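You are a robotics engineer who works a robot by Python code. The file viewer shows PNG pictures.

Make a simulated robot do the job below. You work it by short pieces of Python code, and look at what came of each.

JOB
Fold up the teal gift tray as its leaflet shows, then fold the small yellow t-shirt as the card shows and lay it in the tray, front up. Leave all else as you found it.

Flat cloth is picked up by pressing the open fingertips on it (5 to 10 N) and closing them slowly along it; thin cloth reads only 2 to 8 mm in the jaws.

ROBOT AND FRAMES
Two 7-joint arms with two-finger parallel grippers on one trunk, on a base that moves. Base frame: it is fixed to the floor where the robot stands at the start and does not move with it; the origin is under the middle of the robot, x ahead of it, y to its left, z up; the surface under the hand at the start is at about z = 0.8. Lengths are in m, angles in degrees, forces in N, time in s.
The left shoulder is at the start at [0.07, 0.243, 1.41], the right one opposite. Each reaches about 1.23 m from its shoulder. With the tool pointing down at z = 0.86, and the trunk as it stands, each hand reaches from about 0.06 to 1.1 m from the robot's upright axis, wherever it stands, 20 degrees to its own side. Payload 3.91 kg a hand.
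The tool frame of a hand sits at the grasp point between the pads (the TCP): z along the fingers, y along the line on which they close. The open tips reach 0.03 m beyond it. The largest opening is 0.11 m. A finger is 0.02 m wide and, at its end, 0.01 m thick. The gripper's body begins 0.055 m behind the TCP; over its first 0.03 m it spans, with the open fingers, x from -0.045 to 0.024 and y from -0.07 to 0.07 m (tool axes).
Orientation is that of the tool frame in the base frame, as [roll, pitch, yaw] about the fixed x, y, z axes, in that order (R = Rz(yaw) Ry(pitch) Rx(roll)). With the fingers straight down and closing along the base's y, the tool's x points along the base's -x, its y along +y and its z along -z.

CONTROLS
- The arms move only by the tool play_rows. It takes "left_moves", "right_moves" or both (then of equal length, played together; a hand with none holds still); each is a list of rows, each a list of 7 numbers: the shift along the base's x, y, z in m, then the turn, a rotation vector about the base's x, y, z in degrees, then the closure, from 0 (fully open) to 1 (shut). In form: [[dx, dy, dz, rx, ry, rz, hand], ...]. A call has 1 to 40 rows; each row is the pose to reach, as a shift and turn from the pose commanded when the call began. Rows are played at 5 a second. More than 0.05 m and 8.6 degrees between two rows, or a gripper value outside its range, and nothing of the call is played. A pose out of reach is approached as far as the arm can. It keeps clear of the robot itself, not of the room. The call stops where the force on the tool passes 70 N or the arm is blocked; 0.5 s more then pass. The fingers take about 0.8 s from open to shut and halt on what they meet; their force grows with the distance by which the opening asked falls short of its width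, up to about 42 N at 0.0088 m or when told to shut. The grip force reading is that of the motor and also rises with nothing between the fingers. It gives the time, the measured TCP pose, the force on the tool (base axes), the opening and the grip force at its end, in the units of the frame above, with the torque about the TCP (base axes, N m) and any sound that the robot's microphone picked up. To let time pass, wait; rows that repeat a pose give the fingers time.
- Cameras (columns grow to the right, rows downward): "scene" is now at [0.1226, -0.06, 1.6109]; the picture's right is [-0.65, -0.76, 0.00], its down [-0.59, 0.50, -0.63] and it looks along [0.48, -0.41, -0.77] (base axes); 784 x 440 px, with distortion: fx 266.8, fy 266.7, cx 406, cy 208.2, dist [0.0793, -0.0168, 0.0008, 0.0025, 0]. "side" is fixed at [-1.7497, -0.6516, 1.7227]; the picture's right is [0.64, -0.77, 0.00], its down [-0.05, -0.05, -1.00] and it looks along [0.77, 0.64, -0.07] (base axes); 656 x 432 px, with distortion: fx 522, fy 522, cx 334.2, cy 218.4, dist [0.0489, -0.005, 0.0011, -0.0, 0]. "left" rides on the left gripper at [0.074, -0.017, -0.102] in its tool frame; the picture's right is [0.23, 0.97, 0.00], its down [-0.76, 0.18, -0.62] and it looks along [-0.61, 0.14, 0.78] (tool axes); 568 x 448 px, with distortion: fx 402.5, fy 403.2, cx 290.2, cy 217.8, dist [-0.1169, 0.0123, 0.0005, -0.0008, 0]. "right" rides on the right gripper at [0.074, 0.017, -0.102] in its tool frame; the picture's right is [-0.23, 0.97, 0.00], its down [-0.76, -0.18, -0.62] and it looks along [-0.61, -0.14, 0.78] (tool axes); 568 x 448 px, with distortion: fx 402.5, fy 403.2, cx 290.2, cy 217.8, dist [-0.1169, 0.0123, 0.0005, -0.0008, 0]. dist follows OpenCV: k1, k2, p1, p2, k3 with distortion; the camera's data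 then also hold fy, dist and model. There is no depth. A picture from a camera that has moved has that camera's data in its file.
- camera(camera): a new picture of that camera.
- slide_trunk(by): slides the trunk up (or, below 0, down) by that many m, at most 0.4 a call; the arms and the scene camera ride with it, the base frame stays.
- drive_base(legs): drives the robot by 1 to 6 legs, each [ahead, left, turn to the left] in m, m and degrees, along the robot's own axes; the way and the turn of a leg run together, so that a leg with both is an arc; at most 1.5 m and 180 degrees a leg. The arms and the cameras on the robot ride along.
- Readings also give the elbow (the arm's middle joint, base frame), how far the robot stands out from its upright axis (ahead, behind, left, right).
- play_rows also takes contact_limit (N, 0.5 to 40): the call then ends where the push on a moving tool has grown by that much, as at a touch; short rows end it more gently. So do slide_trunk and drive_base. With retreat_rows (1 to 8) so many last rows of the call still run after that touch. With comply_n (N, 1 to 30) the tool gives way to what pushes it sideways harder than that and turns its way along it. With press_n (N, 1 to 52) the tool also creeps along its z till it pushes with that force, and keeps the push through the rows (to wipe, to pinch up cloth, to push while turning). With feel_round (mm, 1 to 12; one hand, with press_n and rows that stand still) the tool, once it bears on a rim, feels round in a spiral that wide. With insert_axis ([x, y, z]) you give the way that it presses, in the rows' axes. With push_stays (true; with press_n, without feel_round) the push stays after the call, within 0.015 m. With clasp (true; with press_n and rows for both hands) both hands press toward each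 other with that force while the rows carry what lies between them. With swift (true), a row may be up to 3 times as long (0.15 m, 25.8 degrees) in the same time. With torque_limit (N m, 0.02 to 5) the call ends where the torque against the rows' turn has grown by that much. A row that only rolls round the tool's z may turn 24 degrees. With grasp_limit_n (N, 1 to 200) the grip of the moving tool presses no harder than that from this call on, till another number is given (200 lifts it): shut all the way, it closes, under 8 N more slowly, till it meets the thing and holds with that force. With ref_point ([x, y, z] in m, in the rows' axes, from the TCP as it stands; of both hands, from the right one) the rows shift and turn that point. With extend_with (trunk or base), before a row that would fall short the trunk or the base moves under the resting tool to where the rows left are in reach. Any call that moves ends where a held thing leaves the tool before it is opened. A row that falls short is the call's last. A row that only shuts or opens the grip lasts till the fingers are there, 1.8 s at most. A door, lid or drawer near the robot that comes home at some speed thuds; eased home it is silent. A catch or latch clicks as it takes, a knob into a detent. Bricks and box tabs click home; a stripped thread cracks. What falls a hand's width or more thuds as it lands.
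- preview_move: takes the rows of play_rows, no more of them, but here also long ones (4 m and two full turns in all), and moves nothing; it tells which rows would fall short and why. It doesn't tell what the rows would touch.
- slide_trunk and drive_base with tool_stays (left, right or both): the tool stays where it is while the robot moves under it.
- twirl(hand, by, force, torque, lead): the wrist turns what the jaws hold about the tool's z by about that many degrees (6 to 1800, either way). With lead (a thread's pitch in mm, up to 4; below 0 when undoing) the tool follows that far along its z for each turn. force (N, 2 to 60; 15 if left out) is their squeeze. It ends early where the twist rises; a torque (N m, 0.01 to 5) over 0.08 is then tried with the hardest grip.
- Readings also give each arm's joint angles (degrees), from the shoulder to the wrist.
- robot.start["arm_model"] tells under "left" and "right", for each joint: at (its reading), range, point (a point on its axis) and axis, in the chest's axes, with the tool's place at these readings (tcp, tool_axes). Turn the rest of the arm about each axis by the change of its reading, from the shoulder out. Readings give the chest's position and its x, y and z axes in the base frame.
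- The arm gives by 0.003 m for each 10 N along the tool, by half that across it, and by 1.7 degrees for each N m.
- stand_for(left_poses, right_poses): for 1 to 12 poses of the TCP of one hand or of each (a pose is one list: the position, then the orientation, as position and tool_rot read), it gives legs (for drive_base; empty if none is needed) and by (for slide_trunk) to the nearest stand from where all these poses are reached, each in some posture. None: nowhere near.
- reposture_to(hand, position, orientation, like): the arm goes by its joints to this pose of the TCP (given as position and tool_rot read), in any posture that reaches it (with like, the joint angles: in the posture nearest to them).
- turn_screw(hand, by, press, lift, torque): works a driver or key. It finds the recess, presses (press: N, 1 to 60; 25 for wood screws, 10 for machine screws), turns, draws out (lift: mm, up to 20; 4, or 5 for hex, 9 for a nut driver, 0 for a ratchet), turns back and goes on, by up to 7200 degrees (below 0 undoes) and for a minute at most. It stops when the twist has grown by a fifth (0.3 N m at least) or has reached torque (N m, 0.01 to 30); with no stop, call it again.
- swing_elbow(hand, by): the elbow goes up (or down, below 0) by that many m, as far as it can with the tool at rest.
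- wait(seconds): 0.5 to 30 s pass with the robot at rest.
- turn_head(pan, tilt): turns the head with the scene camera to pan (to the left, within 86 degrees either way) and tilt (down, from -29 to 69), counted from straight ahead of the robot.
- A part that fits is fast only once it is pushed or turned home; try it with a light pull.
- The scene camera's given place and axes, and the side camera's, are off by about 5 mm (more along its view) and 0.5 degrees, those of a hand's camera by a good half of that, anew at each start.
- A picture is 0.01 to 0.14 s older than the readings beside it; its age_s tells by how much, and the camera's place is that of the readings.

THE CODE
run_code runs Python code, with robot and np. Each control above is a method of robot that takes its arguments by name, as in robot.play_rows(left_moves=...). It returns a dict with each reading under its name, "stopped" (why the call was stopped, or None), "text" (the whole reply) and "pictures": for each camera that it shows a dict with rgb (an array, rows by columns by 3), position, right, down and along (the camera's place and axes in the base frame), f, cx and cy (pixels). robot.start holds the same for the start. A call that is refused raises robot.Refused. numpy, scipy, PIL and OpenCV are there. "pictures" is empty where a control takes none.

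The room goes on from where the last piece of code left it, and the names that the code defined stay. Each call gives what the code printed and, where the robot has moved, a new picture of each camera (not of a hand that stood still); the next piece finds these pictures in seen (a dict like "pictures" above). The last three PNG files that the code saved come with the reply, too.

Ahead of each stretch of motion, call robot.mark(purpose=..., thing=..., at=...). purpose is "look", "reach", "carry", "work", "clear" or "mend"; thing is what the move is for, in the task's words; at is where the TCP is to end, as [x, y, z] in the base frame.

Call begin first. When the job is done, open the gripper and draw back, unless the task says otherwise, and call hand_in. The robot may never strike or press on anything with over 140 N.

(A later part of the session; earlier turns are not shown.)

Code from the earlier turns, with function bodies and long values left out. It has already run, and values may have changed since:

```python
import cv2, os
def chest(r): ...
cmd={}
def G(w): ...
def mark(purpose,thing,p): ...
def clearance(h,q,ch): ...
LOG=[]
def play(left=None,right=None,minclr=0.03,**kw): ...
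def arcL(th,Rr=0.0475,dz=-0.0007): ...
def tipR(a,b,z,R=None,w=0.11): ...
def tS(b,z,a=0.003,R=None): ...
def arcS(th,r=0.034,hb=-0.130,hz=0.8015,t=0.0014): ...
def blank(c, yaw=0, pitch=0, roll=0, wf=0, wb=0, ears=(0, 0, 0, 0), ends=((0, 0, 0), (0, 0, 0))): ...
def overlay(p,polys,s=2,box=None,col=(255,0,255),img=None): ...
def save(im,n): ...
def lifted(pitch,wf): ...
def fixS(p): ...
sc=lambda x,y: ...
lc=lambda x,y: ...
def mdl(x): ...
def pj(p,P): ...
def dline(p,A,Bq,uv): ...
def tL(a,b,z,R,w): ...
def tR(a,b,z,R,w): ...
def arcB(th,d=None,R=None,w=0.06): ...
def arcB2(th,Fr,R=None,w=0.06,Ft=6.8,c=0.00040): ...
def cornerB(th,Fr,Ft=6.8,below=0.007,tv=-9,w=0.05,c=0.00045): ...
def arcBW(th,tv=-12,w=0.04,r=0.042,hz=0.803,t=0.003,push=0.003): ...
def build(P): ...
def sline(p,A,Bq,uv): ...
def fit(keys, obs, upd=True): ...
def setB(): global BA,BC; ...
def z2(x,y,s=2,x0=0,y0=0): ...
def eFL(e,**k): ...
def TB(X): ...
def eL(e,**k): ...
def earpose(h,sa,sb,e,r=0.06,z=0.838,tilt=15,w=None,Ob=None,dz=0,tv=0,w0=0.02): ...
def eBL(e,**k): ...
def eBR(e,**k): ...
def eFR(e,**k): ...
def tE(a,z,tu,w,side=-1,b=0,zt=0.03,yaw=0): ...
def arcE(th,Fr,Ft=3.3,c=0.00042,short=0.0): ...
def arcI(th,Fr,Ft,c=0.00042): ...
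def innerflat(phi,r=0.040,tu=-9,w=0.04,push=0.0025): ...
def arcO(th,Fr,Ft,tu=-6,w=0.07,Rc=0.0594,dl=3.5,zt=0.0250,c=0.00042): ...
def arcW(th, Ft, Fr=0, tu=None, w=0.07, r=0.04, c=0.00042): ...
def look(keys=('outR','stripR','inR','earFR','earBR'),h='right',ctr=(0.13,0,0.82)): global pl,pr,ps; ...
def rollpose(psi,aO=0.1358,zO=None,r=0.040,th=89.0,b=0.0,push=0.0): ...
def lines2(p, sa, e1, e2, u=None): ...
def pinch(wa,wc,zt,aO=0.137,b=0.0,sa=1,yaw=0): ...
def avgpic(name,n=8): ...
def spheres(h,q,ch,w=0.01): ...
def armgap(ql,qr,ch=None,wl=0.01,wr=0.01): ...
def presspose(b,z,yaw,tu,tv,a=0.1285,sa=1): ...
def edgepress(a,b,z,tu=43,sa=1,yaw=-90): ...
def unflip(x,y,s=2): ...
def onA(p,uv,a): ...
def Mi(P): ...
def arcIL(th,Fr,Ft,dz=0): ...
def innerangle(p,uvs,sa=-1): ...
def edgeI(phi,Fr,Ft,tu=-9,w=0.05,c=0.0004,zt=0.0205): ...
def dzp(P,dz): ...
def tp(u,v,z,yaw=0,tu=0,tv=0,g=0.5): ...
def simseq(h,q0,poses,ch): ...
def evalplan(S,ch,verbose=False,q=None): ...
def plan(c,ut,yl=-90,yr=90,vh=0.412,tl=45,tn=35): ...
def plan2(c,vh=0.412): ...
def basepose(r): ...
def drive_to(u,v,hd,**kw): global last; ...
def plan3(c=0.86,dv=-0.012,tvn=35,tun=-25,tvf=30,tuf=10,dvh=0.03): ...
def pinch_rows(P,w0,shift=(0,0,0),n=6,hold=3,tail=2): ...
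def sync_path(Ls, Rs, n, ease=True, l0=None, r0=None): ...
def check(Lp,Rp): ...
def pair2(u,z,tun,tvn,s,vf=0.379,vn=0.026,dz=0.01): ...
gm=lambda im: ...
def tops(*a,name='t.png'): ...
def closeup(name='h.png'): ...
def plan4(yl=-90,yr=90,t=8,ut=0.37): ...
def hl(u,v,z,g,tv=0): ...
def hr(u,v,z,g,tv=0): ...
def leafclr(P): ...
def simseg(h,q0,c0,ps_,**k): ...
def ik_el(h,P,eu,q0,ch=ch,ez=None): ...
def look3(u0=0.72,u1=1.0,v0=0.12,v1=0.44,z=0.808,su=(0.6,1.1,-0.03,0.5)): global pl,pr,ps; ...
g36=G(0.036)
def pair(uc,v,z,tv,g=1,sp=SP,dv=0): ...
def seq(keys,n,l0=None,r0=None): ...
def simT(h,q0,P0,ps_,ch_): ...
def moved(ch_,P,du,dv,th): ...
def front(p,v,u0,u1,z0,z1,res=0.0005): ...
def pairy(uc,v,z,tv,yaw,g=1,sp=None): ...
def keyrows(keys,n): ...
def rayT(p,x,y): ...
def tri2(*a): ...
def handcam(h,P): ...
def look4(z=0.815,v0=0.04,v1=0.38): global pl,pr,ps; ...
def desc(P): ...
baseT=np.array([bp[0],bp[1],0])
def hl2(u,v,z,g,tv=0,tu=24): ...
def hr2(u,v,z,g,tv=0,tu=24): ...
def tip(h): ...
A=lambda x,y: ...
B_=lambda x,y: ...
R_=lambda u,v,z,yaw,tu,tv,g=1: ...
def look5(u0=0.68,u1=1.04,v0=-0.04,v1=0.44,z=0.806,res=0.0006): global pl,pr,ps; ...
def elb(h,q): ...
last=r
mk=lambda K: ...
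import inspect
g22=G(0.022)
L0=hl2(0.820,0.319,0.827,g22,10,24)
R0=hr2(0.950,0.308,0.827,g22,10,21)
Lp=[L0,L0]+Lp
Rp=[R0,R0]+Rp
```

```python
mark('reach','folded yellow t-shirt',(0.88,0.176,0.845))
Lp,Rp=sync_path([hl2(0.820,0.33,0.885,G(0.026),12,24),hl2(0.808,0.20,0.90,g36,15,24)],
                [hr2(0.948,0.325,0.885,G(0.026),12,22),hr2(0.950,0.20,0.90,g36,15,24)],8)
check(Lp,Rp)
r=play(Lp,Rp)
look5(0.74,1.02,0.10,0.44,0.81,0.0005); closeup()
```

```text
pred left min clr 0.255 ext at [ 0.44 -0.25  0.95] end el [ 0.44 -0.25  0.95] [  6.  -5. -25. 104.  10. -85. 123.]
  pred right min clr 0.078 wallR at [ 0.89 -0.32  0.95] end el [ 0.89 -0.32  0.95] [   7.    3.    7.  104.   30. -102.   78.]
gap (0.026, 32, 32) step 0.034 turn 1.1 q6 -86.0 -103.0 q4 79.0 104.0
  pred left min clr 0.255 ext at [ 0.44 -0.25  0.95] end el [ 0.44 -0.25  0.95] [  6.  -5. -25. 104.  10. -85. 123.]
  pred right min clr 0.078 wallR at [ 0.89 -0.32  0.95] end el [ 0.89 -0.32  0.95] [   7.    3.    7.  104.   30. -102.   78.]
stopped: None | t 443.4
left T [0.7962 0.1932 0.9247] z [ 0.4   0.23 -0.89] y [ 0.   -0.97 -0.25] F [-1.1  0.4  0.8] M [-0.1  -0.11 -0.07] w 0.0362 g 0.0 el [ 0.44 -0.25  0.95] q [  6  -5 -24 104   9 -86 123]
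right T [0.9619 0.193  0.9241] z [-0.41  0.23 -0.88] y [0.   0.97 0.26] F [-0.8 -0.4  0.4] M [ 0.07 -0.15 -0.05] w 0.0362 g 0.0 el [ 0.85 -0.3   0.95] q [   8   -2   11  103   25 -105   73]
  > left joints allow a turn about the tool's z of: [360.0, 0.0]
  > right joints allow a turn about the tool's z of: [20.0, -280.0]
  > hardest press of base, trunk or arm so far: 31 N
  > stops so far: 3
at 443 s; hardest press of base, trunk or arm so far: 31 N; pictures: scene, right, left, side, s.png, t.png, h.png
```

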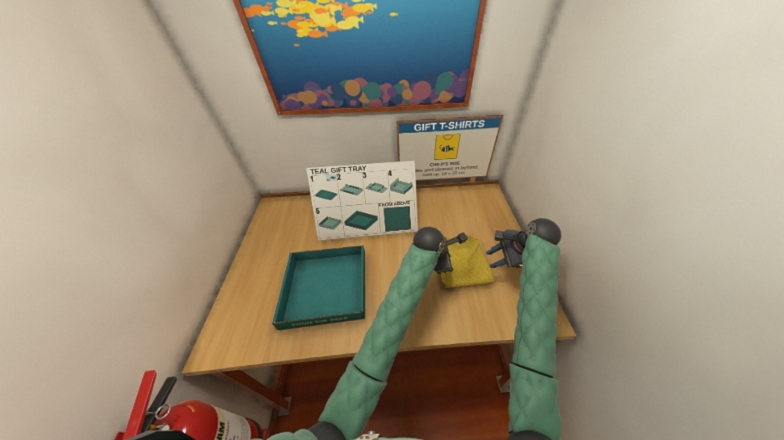

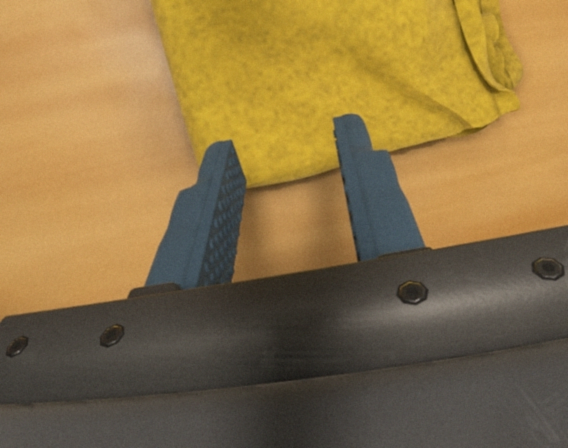

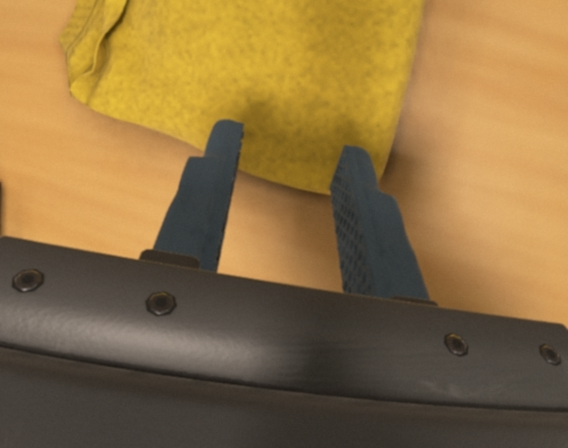

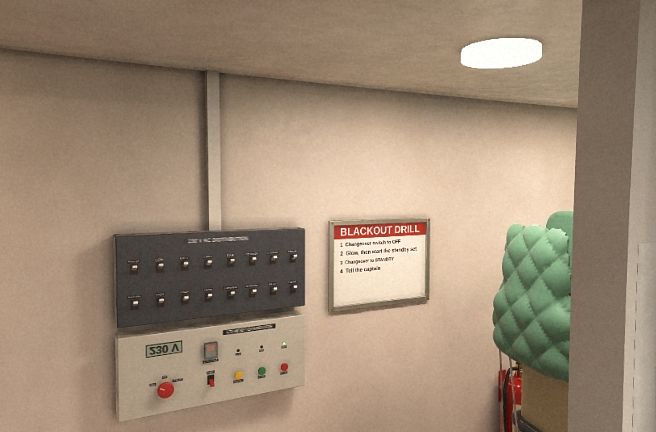

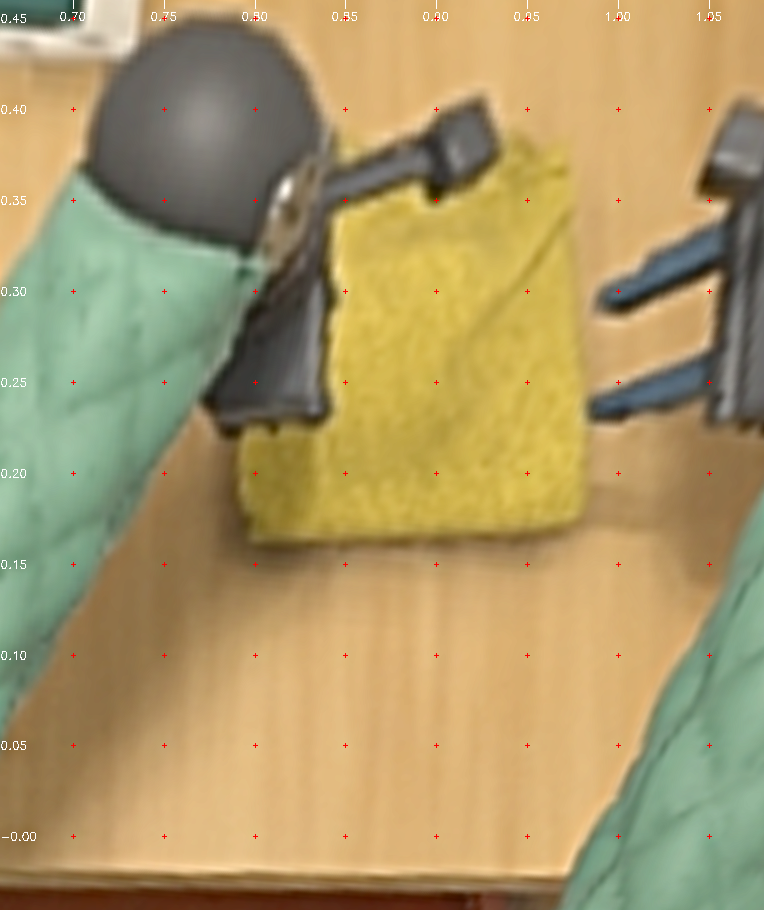

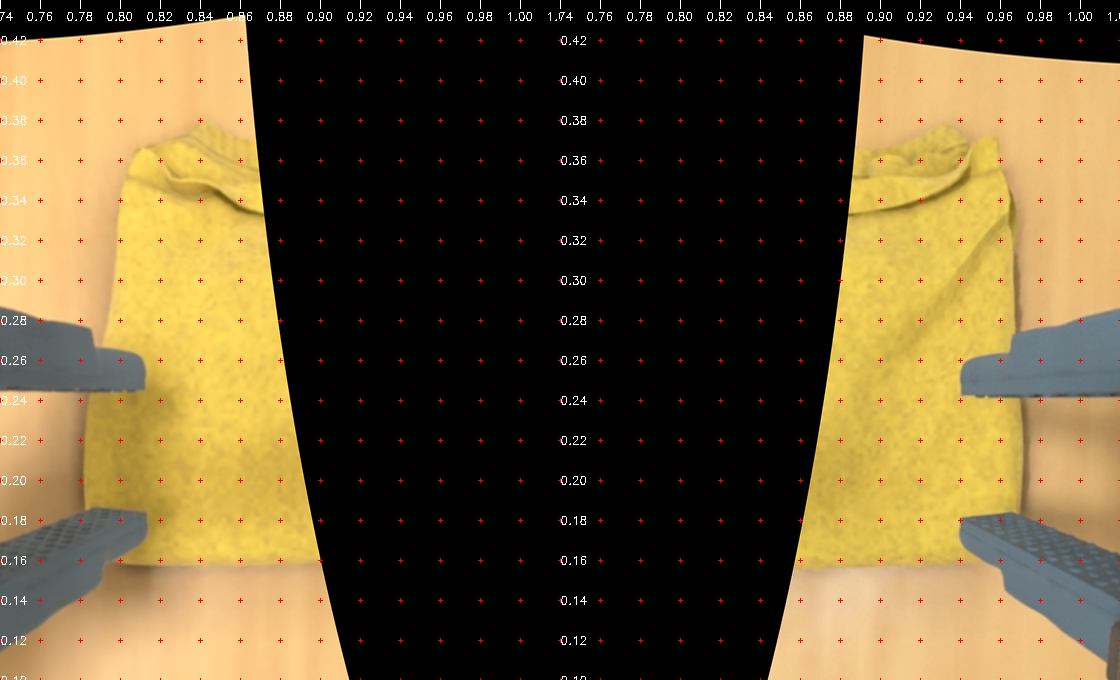

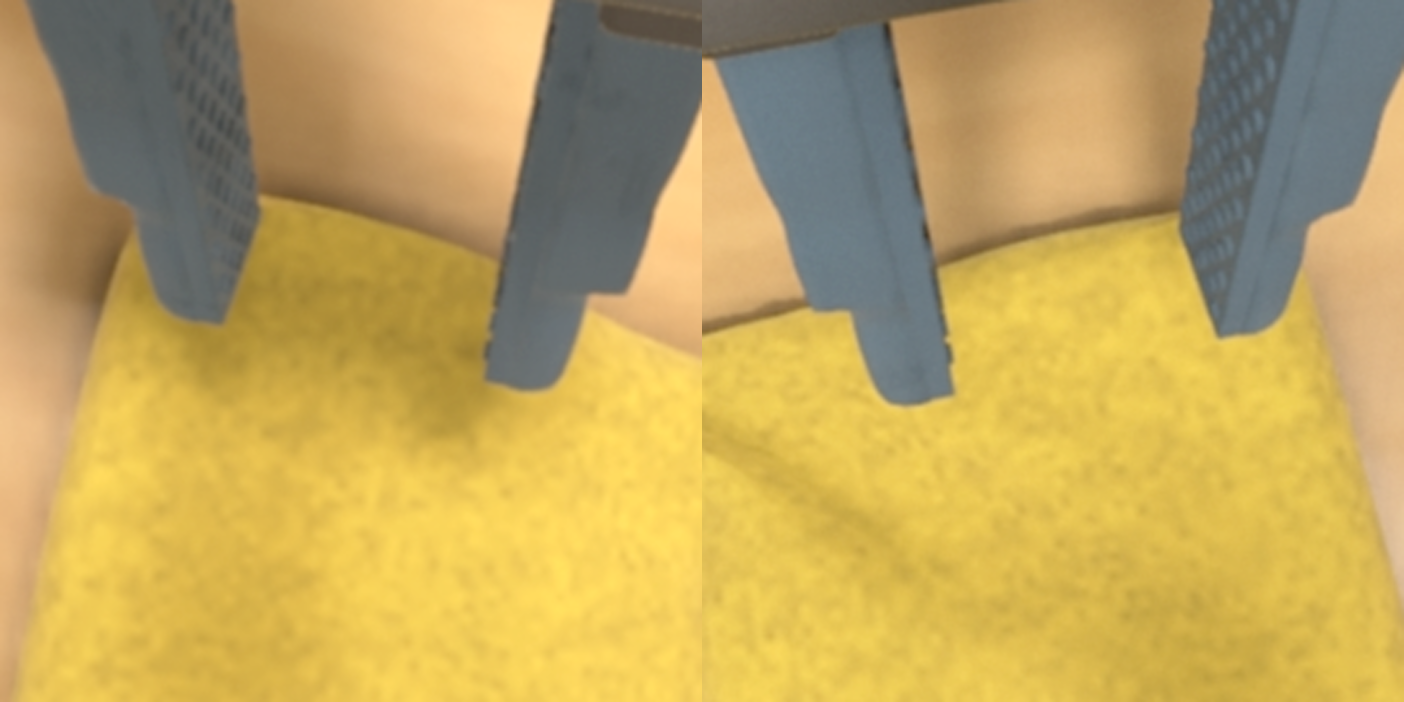

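```python
mark('reach','folded yellow t-shirt',(0.878,0.174,0.842))
PL=hl(0.808,0.173,0.815,g36,4); PR=hr(0.947,0.175,0.815,g36,4)
Lp,Rp=sync_path([hl(0.808,0.172,0.845,g36,7),PL],[hr(0.947,0.174,0.845,g36,7),PR],7)
check(Lp,Rp)
r=play(Lp,Rp)
pl=avgpic('left'); pr=avgpic('right'); closeup()
```

```text
pred left min clr 0.260 ext at [ 0.44 -0.25  0.95] end el [ 0.45 -0.26  0.95] [  5.  -6. -22.  96.  14. -86. 123.]
  pred right min clr 0.079 wallR at [ 0.87 -0.31  0.95] end el [ 0.93 -0.33  0.96] [   7.    8.    1.   95.   32. -101.   83.]
gap (0.051, 32, 32) step 0.019 turn 2.6 q6 -87.0 -104.0 q4 96.0 103.0
  pred left min clr 0.260 ext at [ 0.44 -0.25  0.95] end el [ 0.45 -0.26  0.95] [  5.  -6. -22.  96.  14. -86. 123.]
  pred right min clr 0.079 wallR at [ 0.87 -0.31  0.95] end el [ 0.93 -0.33  0.96] [   7.    8.    1.   95.   32. -101.   83.]
stopped: None | t 445.3
left T [0.7968 0.1716 0.84  ] z [ 0.41  0.06 -0.91] y [ 0.   -1.   -0.06] F [-0.4  0.2  0.6] M [-0.03 -0.06 -0.01] w 0.0362 g 0.0 el [ 0.45 -0.26  0.95] q [  4  -6 -22  96  14 -86 123]
right T [0.9582 0.173  0.8406] z [-0.4   0.06 -0.91] y [0.   1.   0.06] F [-0.6 -0.2  1. ] M [ 0.08 -0.11 -0.02] w 0.0362 g 0.0 el [ 0.86 -0.31  0.95] q [   7   -1   10   95   22 -106   74]
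  > left joints allow a turn about the tool's z of: [360.0, 0.0]
  > right joints allow a turn about the tool's z of: [30.0, -280.0]
  > hardest press of base, trunk or arm so far: 31 N
  > stops so far: 3
at 445 s; hardest press of base, trunk or arm so far: 31 N; pictures: scene, right, left, side, h.png
```

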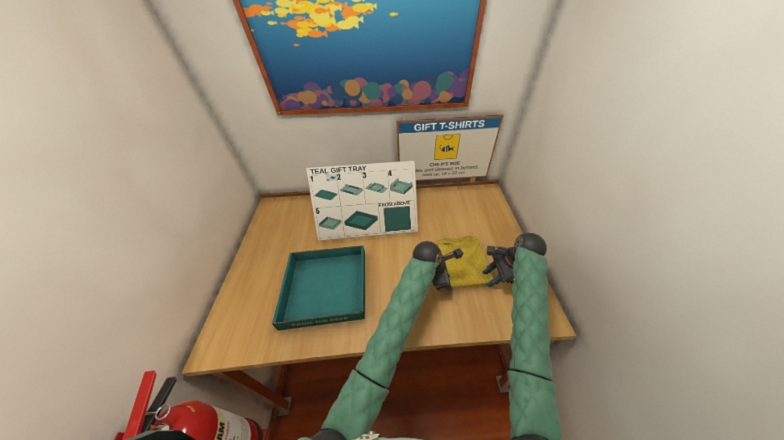

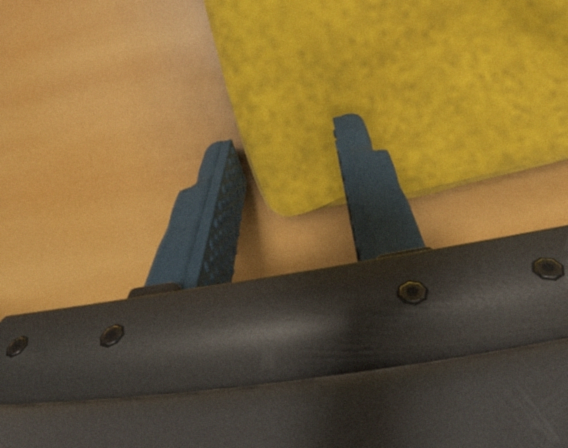

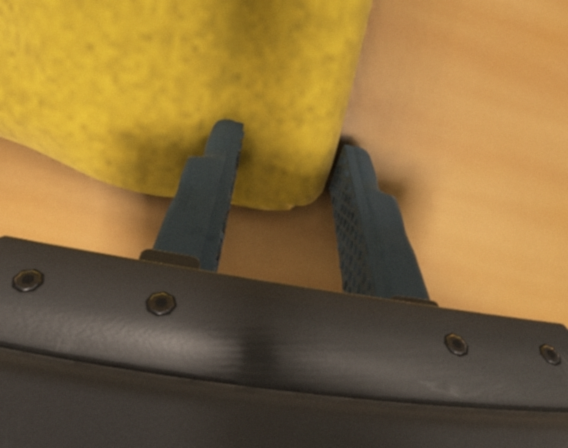

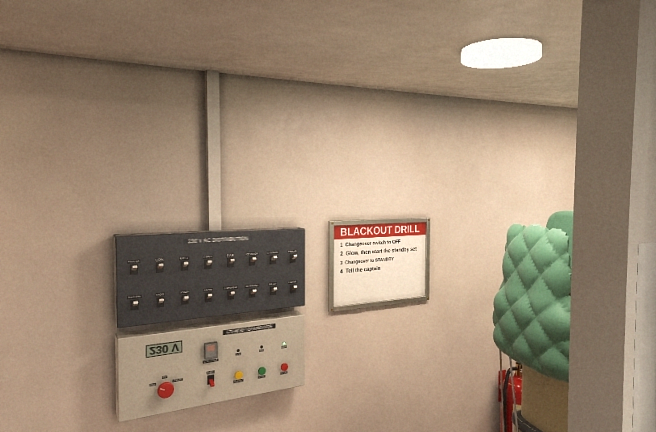

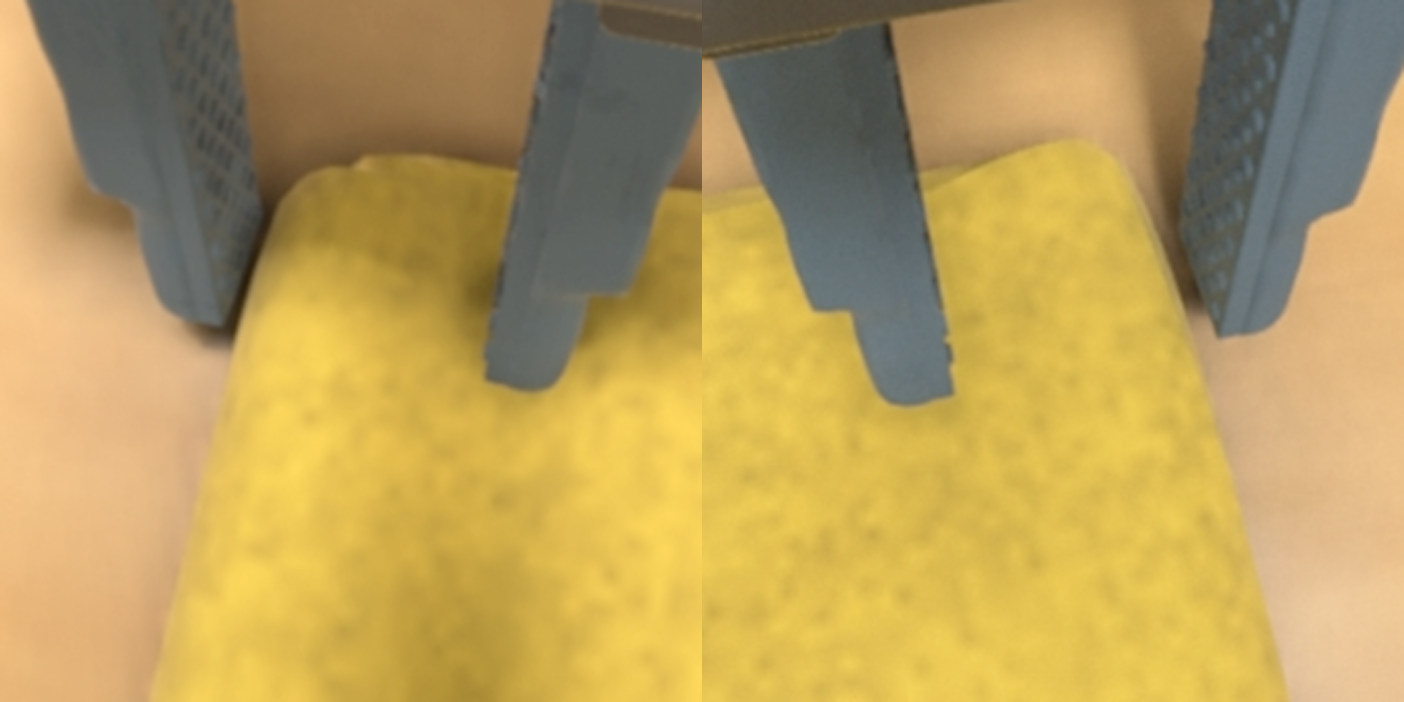

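```python
both=[(i,len(l[2] or []),len(l[3] or [])) for i,l in enumerate(LOG) if (l[2] and abs(l[2][0][2]-g36)<1e-3 and l[2][-1][2]==1) or (l[3] and abs(l[3][0][2]-g36)<1e-3 and l[3][-1][2]==1)]
print(both)
mark('work','folded yellow t-shirt',(0.878,0.18,0.835))
Lp=pinch_rows(PL,0.036,(0,0.006,0),n=6,hold=4,tail=3); Rp=pinch_rows(PR,0.036,(0,0.006,0),n=6,hold=4,tail=3)
r=play(Lp,Rp,press_n=8)
print(tip('left'),tip('right'))
pl=avgpic('left'); pr=avgpic('right'); closeup()
```

```text
[(108, 13, 13), (117, 10, 10), (128, 11, 11)]
  pred left min clr 0.268 ext at [ 0.45 -0.26  0.95] end el [ 0.45 -0.26  0.95] [  5.  -6. -22.  95.  14. -86. 123.]
  pred right min clr 0.082 wallR at [ 0.93 -0.33  0.96] end el [ 0.93 -0.32  0.96] [   7.    7.    2.   94.   32. -101.   83.]
stopped: None | t 453.2
left T [0.7999 0.1772 0.835 ] z [ 0.41  0.06 -0.91] y [ 0.   -1.   -0.06] F [ 0.4 -0.8  9. ] M [ 0.04 -0.11 -0.01] w 0.0083 g 9.1 el [ 0.45 -0.26  0.95] q [  5  -7 -22  94  14 -85 122]
right T [0.9569 0.1788 0.8376] z [-0.41  0.07 -0.91] y [0.   1.   0.07] F [-0.9 -2.8  8.3] M [ 0.08 -0.07 -0.03] w 0.008 g 10.1 el [ 0.86 -0.3   0.95] q [   8   -1   10   94   22 -105   74]
  > left joints allow a turn about the tool's z of: [360.0, 0.0]
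  > right joints allow a turn about the tool's z of: [30.0, -280.0]
  > hardest press of base, trunk or arm so far: 31 N
  > stops so far: 3
[0.8123 0.179  0.8077] [0.9446 0.1808 0.8103]
at 453 s; hardest press of base, trunk or arm so far: 31 N; pictures: scene, right, left, side, h.png
```

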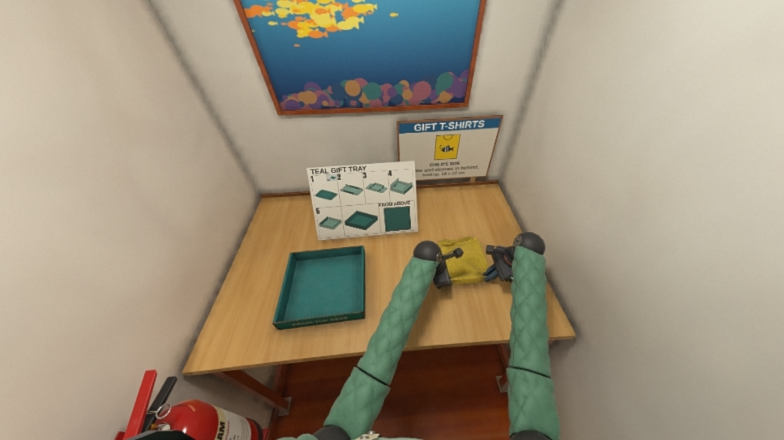

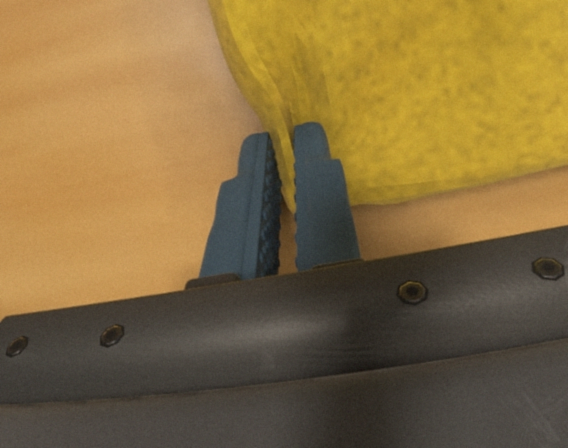

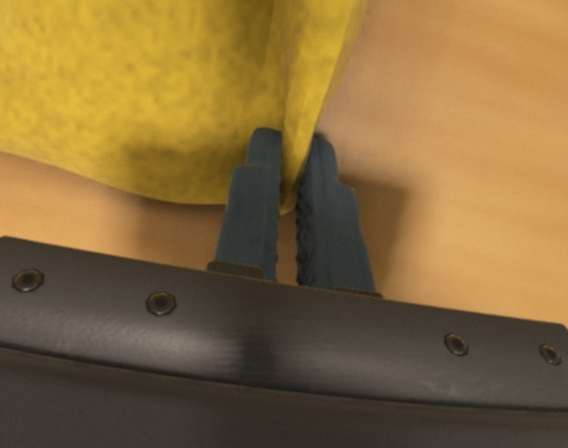

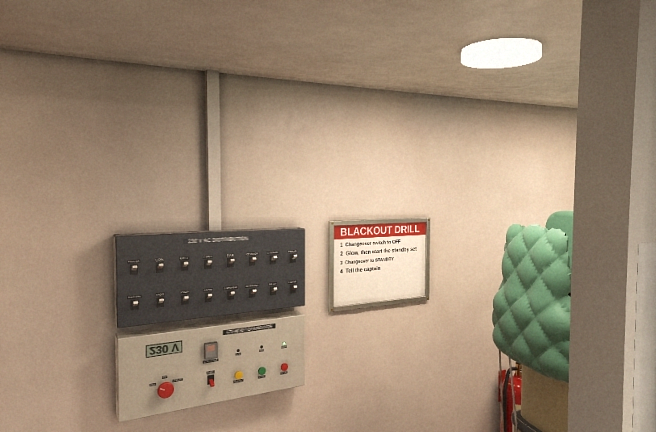

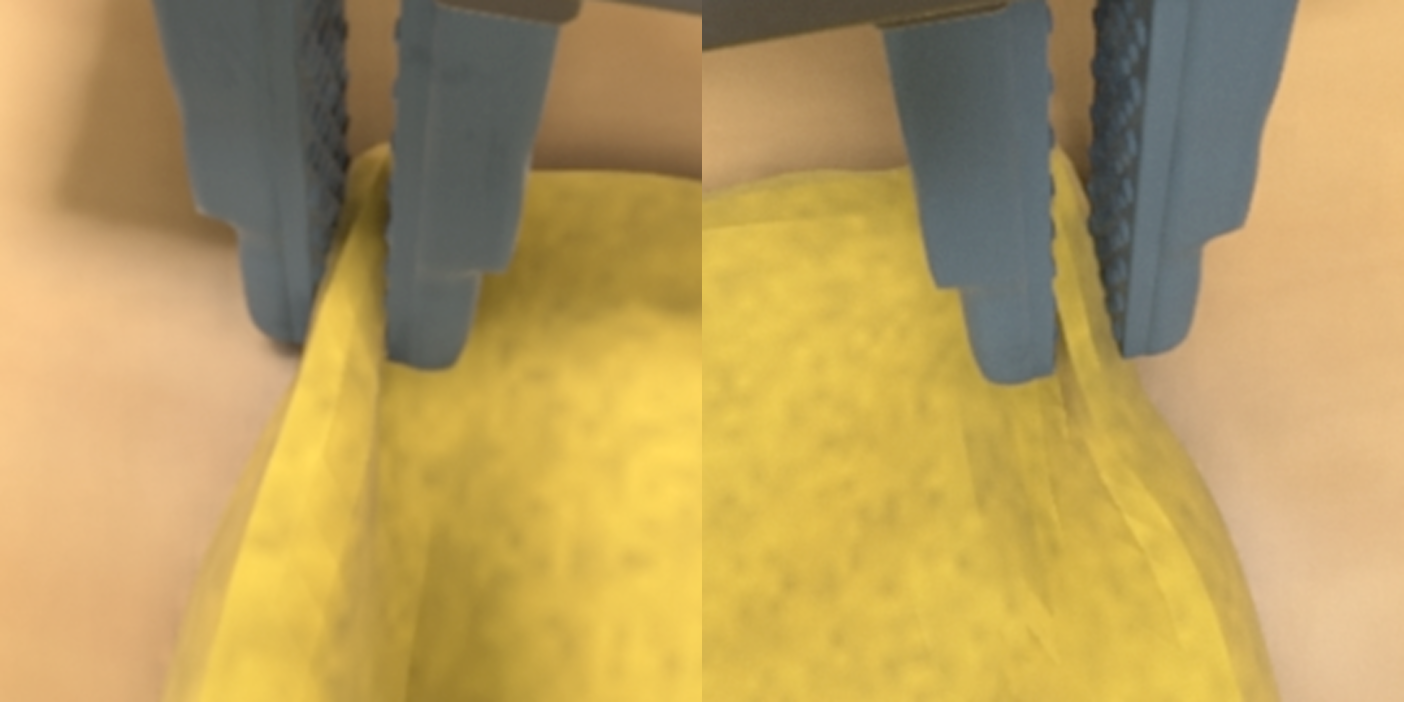

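```python
SP=0.138
def pair(uc,v,z,tv,g=1,sp=None,dv=0):
    sp=sp or SP
    return hl(uc-sp/2,v+dv/2,z,g,tv),hr(uc+sp/2,v-dv/2,z,g,tv)
print(cmd['left'][2],cmd['right'][2])
mark('carry','folded yellow t-shirt',(0.878,0.19,0.89))
Lp,Rp=seq([(0.878,0.182,0.825,5),(0.878,0.192,0.865,11)],6)
check(Lp,Rp)
r=play(Lp,Rp)
pl=avgpic('left'); pr=avgpic('right'); closeup()
```

```text
1.0 1.0
  pred left min clr 0.264 ext at [ 0.44 -0.26  0.95] end el [ 0.44 -0.26  0.95] [  5.  -6. -23. 100.  11. -85. 122.]
  pred right min clr 0.079 wallR at [ 0.91 -0.33  0.95] end el [ 0.91 -0.32  0.95] [   7.    5.    4.  100.   31. -101.   80.]
gap (0.048, 32, 32) step 0.014 turn 2.1 q6 -86.0 -104.0 q4 95.0 100.0
  pred left min clr 0.264 ext at [ 0.44 -0.26  0.95] end el [ 0.44 -0.26  0.95] [  5.  -6. -23. 100.  11. -85. 122.]
  pred right min clr 0.079 wallR at [ 0.91 -0.33  0.95] end el [ 0.91 -0.32  0.95] [   7.    5.    4.  100.   31. -101.   80.]
stopped: None | t 454.9
left T [0.7969 0.1878 0.8887] z [ 0.4   0.17 -0.9 ] y [ 0.   -0.98 -0.19] F [0.1 0.3 0.5] M [-0.05 -0.03 -0.02] w 0.0077 g 6.9 el [ 0.45 -0.26  0.95] q [  5  -6 -23 100  11 -85 123]
right T [0.9591 0.188  0.8899] z [-0.4   0.17 -0.9 ] y [-0.    0.98  0.18] F [-1.2 -0.3  0.2] M [ 0.04 -0.08 -0.03] w 0.0075 g 7.8 el [ 0.85 -0.3   0.95] q [   8   -2   11  100   24 -105   73]
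  > left joints allow a turn about the tool's z of: [360.0, 0.0]
  > right joints allow a turn about the tool's z of: [20.0, -280.0]
  > hardest press of base, trunk or arm so far: 31 N
  > stops so far: 3
at 455 s; hardest press of base, trunk or arm so far: 31 N; pictures: scene, right, left, side, h.png
```

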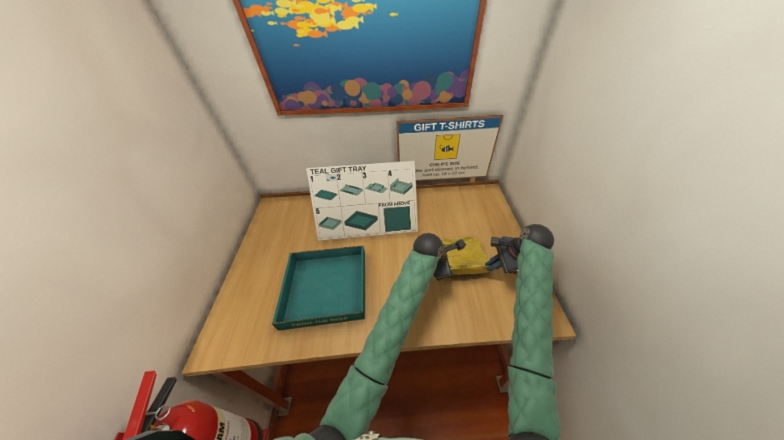

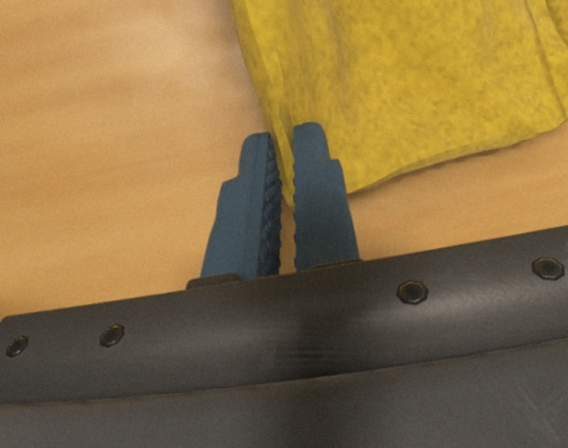

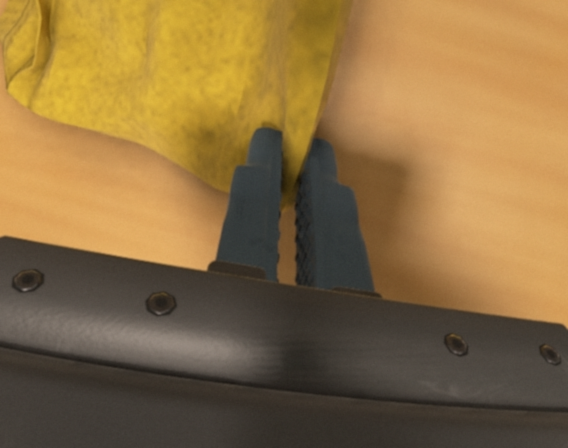

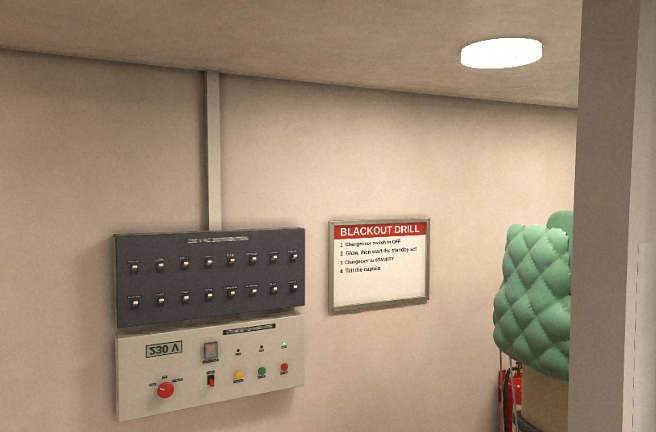

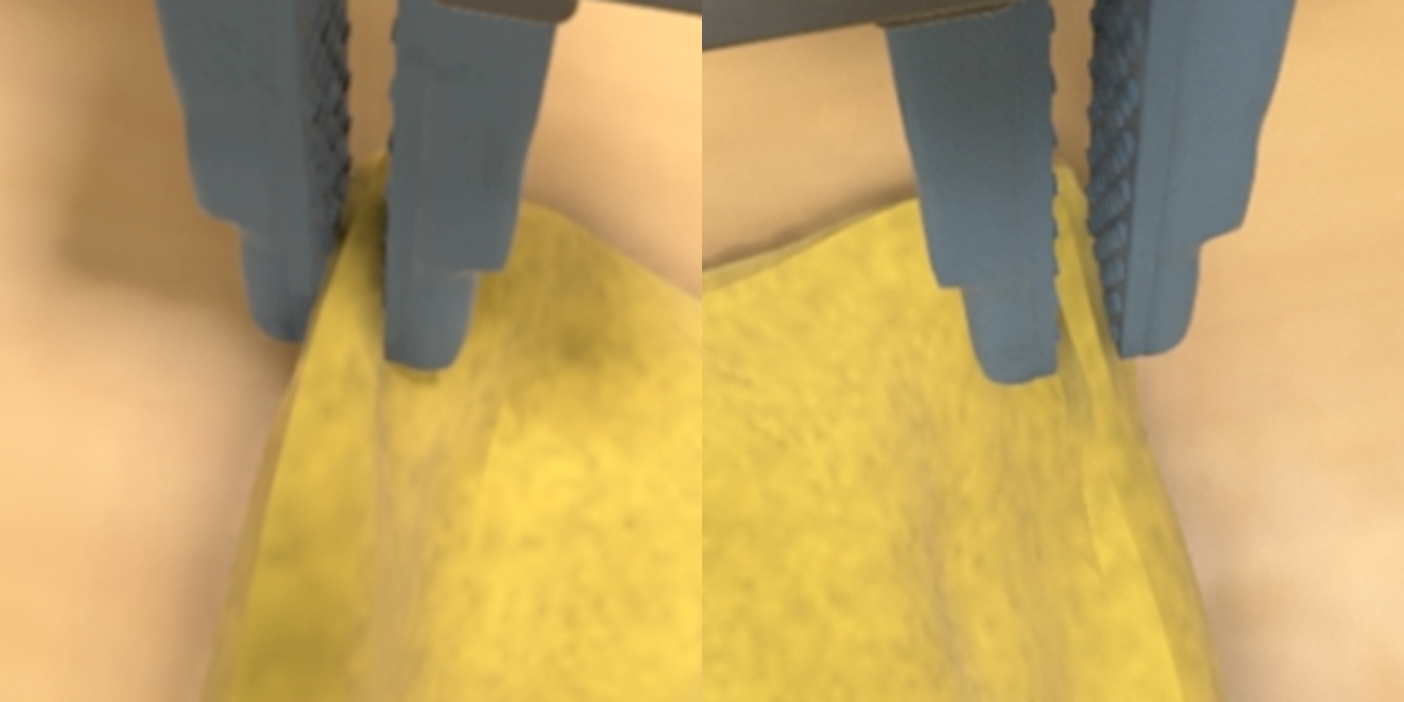

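```python
mark('carry','folded yellow t-shirt',(0.83,0.125,1.12))
Lp,Rp=seq([(0.878,0.218,0.93,20),(0.876,0.232,1.0,27),(0.866,0.21,1.06,32),(0.825,0.14,1.10,35)],20)
trl,trr=check(Lp,Rp)
print([np.round(elb('right',q),2) for q in trr[::4]])
r=play(Lp,Rp)
ps=avgpic('scene',8); save(cv2.resize(gm(ps['rgb'])[170:340,380:600],None,fx=4.5,fy=4.5,interpolation=cv2.INTER_CUBIC),'s.png')
```

```text
pred left min clr 0.232 ext at [ 0.41 -0.27  0.95] end el [ 0.41 -0.27  0.95] [  3.  -2. -31. 130.  -2. -92. 123.]
  pred right min clr 0.081 wallR at [ 0.89 -0.31  0.95] end el [ 0.91 -0.36  0.95] [   3.    6.    4.  131.   37. -102.   87.]
gap (0.051, 32, 32) step 0.024 turn 2.2 q6 -92.0 -104.0 q4 101.0 131.0
[array([ 0.87, -0.31,  0.95]), array([ 0.89, -0.31,  0.95]), array([ 0.89, -0.29,  0.96]), array([ 0.9 , -0.3 ,  0.96]), array([ 0.91, -0.34,  0.95])]
  pred left min clr 0.232 ext at [ 0.41 -0.27  0.95] end el [ 0.41 -0.27  0.95] [  3.  -2. -31. 130.  -2. -92. 123.]
  pred right min clr 0.081 wallR at [ 0.89 -0.31  0.95] end el [ 0.91 -0.36  0.95] [   3.    6.    4.  131.   37. -102.   87.]
stopped: None | t 459.4
left T [0.7444 0.1244 1.1192] z [ 0.41  0.52 -0.75] y [-0.   -0.82 -0.57] F [0.2 0.8 0.3] M [-0.19 -0.01 -0.07] w 0.0077 g 7.4 el [ 0.41 -0.27  0.95] q [  3  -2 -30 130  -2 -92 122]
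right T [0.9059 0.1242 1.1196] z [-0.41  0.52 -0.75] y [-0.    0.82  0.57] F [-1.8 -0.8 -0.3] M [ 0.1  -0.15 -0.11] w 0.0074 g 6.7 el [ 0.89 -0.35  0.95] q [   3    3    6  130   36 -103   85]
  > left joints allow a turn about the tool's z of: [360.0, -10.0]
  > right joints allow a turn about the tool's z of: [30.0, -310.0]
  > hardest press of base, trunk or arm so far: 31 N
  > stops so far: 3
at 459 s; hardest press of base, trunk or arm so far: 31 N; pictures: scene, right, left, side, s.png
```

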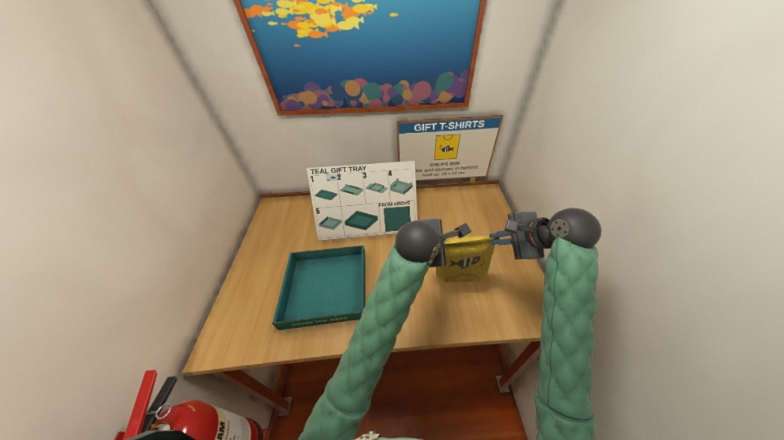

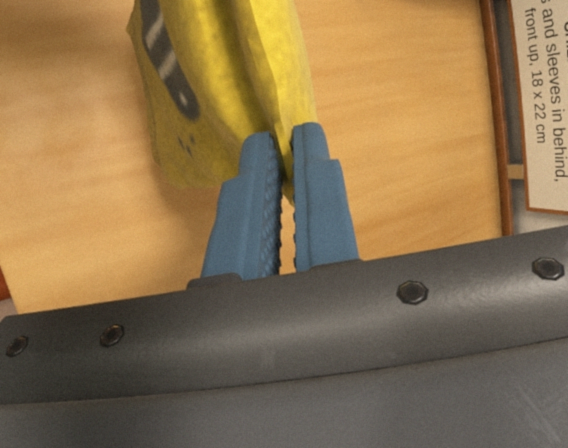

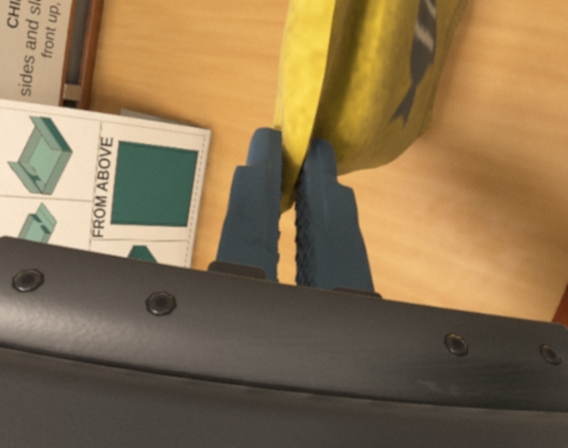

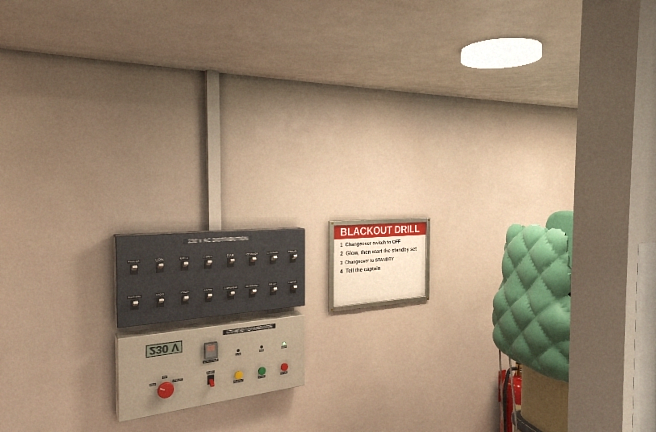

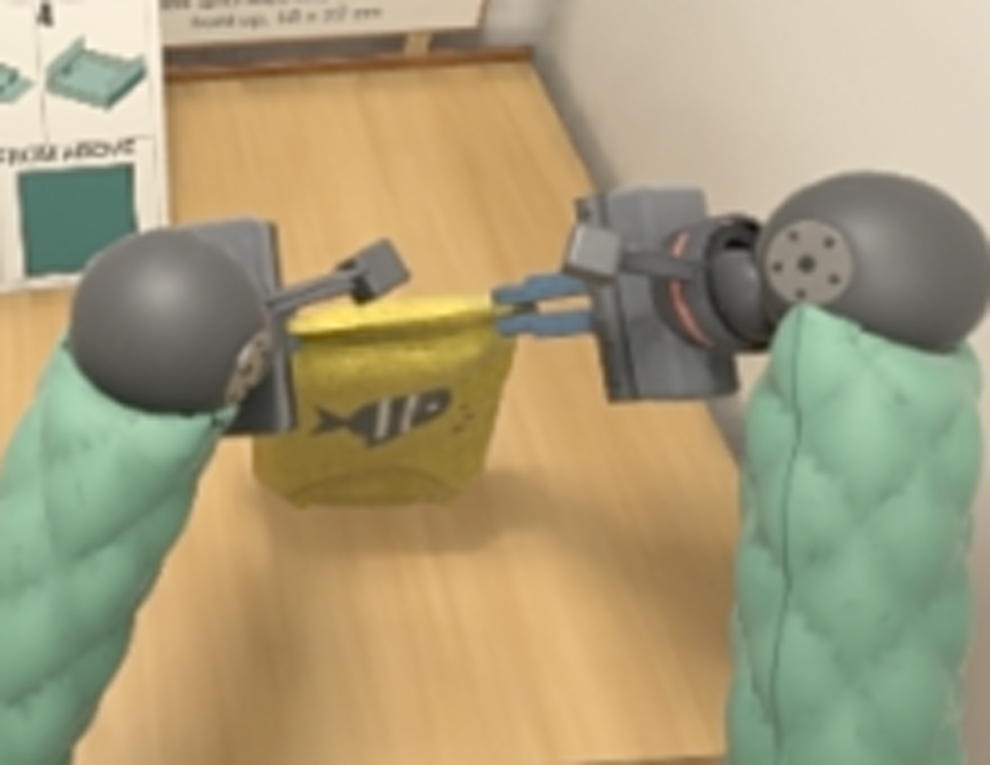

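```python
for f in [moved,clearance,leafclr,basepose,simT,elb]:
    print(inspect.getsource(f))
print(basepose(last))
print([l for l in last['text'].split('\n') if l.startswith('stands')])
```

```text
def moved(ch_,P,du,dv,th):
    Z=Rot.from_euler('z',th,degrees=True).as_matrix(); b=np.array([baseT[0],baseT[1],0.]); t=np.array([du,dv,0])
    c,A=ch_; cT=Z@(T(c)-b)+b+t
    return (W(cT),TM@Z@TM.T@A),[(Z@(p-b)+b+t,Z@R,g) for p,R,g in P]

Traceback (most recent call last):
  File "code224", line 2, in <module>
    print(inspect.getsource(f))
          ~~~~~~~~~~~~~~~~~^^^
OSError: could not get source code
at 459 s; hardest press of base, trunk or arm so far: 31 N; pictures: none, as the robot has not moved
```

```python
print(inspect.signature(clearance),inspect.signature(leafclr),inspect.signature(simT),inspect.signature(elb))
bp=basepose(last); print(bp, baseT)
print([l for l in last['text'].split('\n') if l.startswith('stands')])
baseT=np.array(bp[:2])
ch0=chest(last)
for s in np.linspace(0,1,7):
    c2,P=moved(ch0,[cmd['left'],cmd['right']],(0.622-bp[0])*s,(-0.473-bp[1])*s,(28-bp[2])*s)
    print(round(s,2),[clearance(h,last[h+'_joint angles'],c2) for h in ('left','right')],[np.round(p[0]+p[1]@[0,0,0.03],3) for p in P],[round(leafclr(p),3) for p in P])
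```

```text
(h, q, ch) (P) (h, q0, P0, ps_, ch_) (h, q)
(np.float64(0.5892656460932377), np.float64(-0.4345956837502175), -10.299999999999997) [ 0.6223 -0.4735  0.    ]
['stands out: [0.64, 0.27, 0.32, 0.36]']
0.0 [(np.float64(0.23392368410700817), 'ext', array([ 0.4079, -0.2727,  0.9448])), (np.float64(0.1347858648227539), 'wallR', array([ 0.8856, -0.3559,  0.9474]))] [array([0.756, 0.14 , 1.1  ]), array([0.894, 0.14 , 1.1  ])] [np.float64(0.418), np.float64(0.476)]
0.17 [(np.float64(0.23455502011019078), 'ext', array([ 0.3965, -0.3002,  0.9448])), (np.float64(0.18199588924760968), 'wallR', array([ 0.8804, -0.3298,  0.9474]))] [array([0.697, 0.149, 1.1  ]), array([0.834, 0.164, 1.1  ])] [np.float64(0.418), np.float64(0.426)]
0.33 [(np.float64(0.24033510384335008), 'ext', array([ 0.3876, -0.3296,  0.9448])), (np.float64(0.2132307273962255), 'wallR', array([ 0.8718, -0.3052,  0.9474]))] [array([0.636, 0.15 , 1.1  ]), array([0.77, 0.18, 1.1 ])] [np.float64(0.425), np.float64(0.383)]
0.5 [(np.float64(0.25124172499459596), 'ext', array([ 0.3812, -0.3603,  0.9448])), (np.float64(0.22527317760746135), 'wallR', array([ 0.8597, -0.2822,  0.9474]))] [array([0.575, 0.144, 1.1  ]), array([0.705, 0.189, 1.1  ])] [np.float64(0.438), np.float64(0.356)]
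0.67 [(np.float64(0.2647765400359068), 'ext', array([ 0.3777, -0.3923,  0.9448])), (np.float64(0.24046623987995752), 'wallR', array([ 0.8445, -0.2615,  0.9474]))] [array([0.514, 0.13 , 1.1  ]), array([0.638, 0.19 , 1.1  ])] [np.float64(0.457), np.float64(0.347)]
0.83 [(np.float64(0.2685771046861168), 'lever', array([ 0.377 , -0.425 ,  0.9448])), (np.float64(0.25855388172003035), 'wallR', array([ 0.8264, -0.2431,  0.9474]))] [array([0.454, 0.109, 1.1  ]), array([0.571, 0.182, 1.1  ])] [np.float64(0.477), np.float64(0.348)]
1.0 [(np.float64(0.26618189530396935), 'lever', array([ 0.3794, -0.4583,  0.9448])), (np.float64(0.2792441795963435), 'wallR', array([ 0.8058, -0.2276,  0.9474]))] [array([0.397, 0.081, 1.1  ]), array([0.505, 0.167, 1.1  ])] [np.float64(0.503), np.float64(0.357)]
at 459 s; hardest press of base, trunk or arm so far: 31 N; pictures: none, as the robot has not moved
```

```python
mark('carry','folded yellow t-shirt',(0.45,0.12,1.12))
r=drive_to(0.622,-0.473,28)
ch=chest(last)
a,b=tip('left'),tip('right'); m=(a+b)/2; yaw=np.degrees(np.arctan2(b[1]-a[1],b[0]-a[0])); print(m,yaw,np.linalg.norm(a-b),cmd['left'][2],cmd['right'][2])
Lp,Rp=keyrows([(m[0],m[1],m[2],35,yaw),(0.40,0.065,1.10,34,16),(0.374,0.028,1.085,32,2),(0.371,0.028,1.045,29,0),(0.371,0.06,1.022,26,0),(0.371,0.10,1.0,23,0)],22)
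trl,trr=check(Lp,Rp)
print([np.round(elb('left',q),2) for q in trl[::4]],[np.round(elb('right',q),2) for q in trr[::4]])
```

```text
leg [-0.044 -0.027] 38.3
stopped: None | t 461.9
left T [0.3938 0.0623 1.1191] z [-0.01  0.66 -0.75] y [ 0.51 -0.64 -0.57] F [-0.3  0.4  0.5] M [-0.1  -0.06 -0.08] w 0.0077 g 6.3 el [ 0.38 -0.46  0.94] q [  3  -2 -30 130  -2 -92 122]
right T [0.5203 0.1626 1.1198] z [-0.64  0.15 -0.75] y [-0.51  0.64  0.57] F [-0.7 -1.2  0.1] M [ 0.11 -0.07 -0.09] w 0.007 g 6.0 el [ 0.8  -0.22  0.95] q [   3    3    6  130   36 -103   85]
  > hardest press of base, trunk or arm so far: 31 N
  > stops so far: 3
base [ 0.625 -0.478 28.1  ]
[0.4473 0.1247 1.0969] 38.41242669858366 0.13702557486222006 1 1
  pred left min clr 0.099 lever at [ 0.22 -0.44  0.97] end el [ 0.22 -0.44  0.97] [ 13.  11. -21. 113.  41. -96.  93.]
  pred right min clr 0.275 wallR at [ 0.81 -0.23  0.95] end el [ 0.74 -0.37  0.95] [ -7.  -9.  -7. 130.  -1. -92. 116.]
gap (0.051, 32, 32) step 0.026 turn 5.6 q6 -96.0 -101.0 q4 113.0 142.0
[array([ 0.37, -0.46,  0.94]), array([ 0.33, -0.47,  0.94]), array([ 0.27, -0.48,  0.95]), array([ 0.22, -0.5 ,  0.96]), array([ 0.22, -0.47,  0.96]), array([ 0.22, -0.44,  0.97])] [array([ 0.81, -0.23,  0.95]), array([ 0.79, -0.27,  0.94]), array([ 0.76, -0.36,  0.95]), array([ 0.76, -0.43,  0.96]), array([ 0.75, -0.4 ,  0.95]), array([ 0.74, -0.38,  0.95])]
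at 462 s; hardest press of base, trunk or arm so far: 31 N; pictures: scene, right, left, side
```

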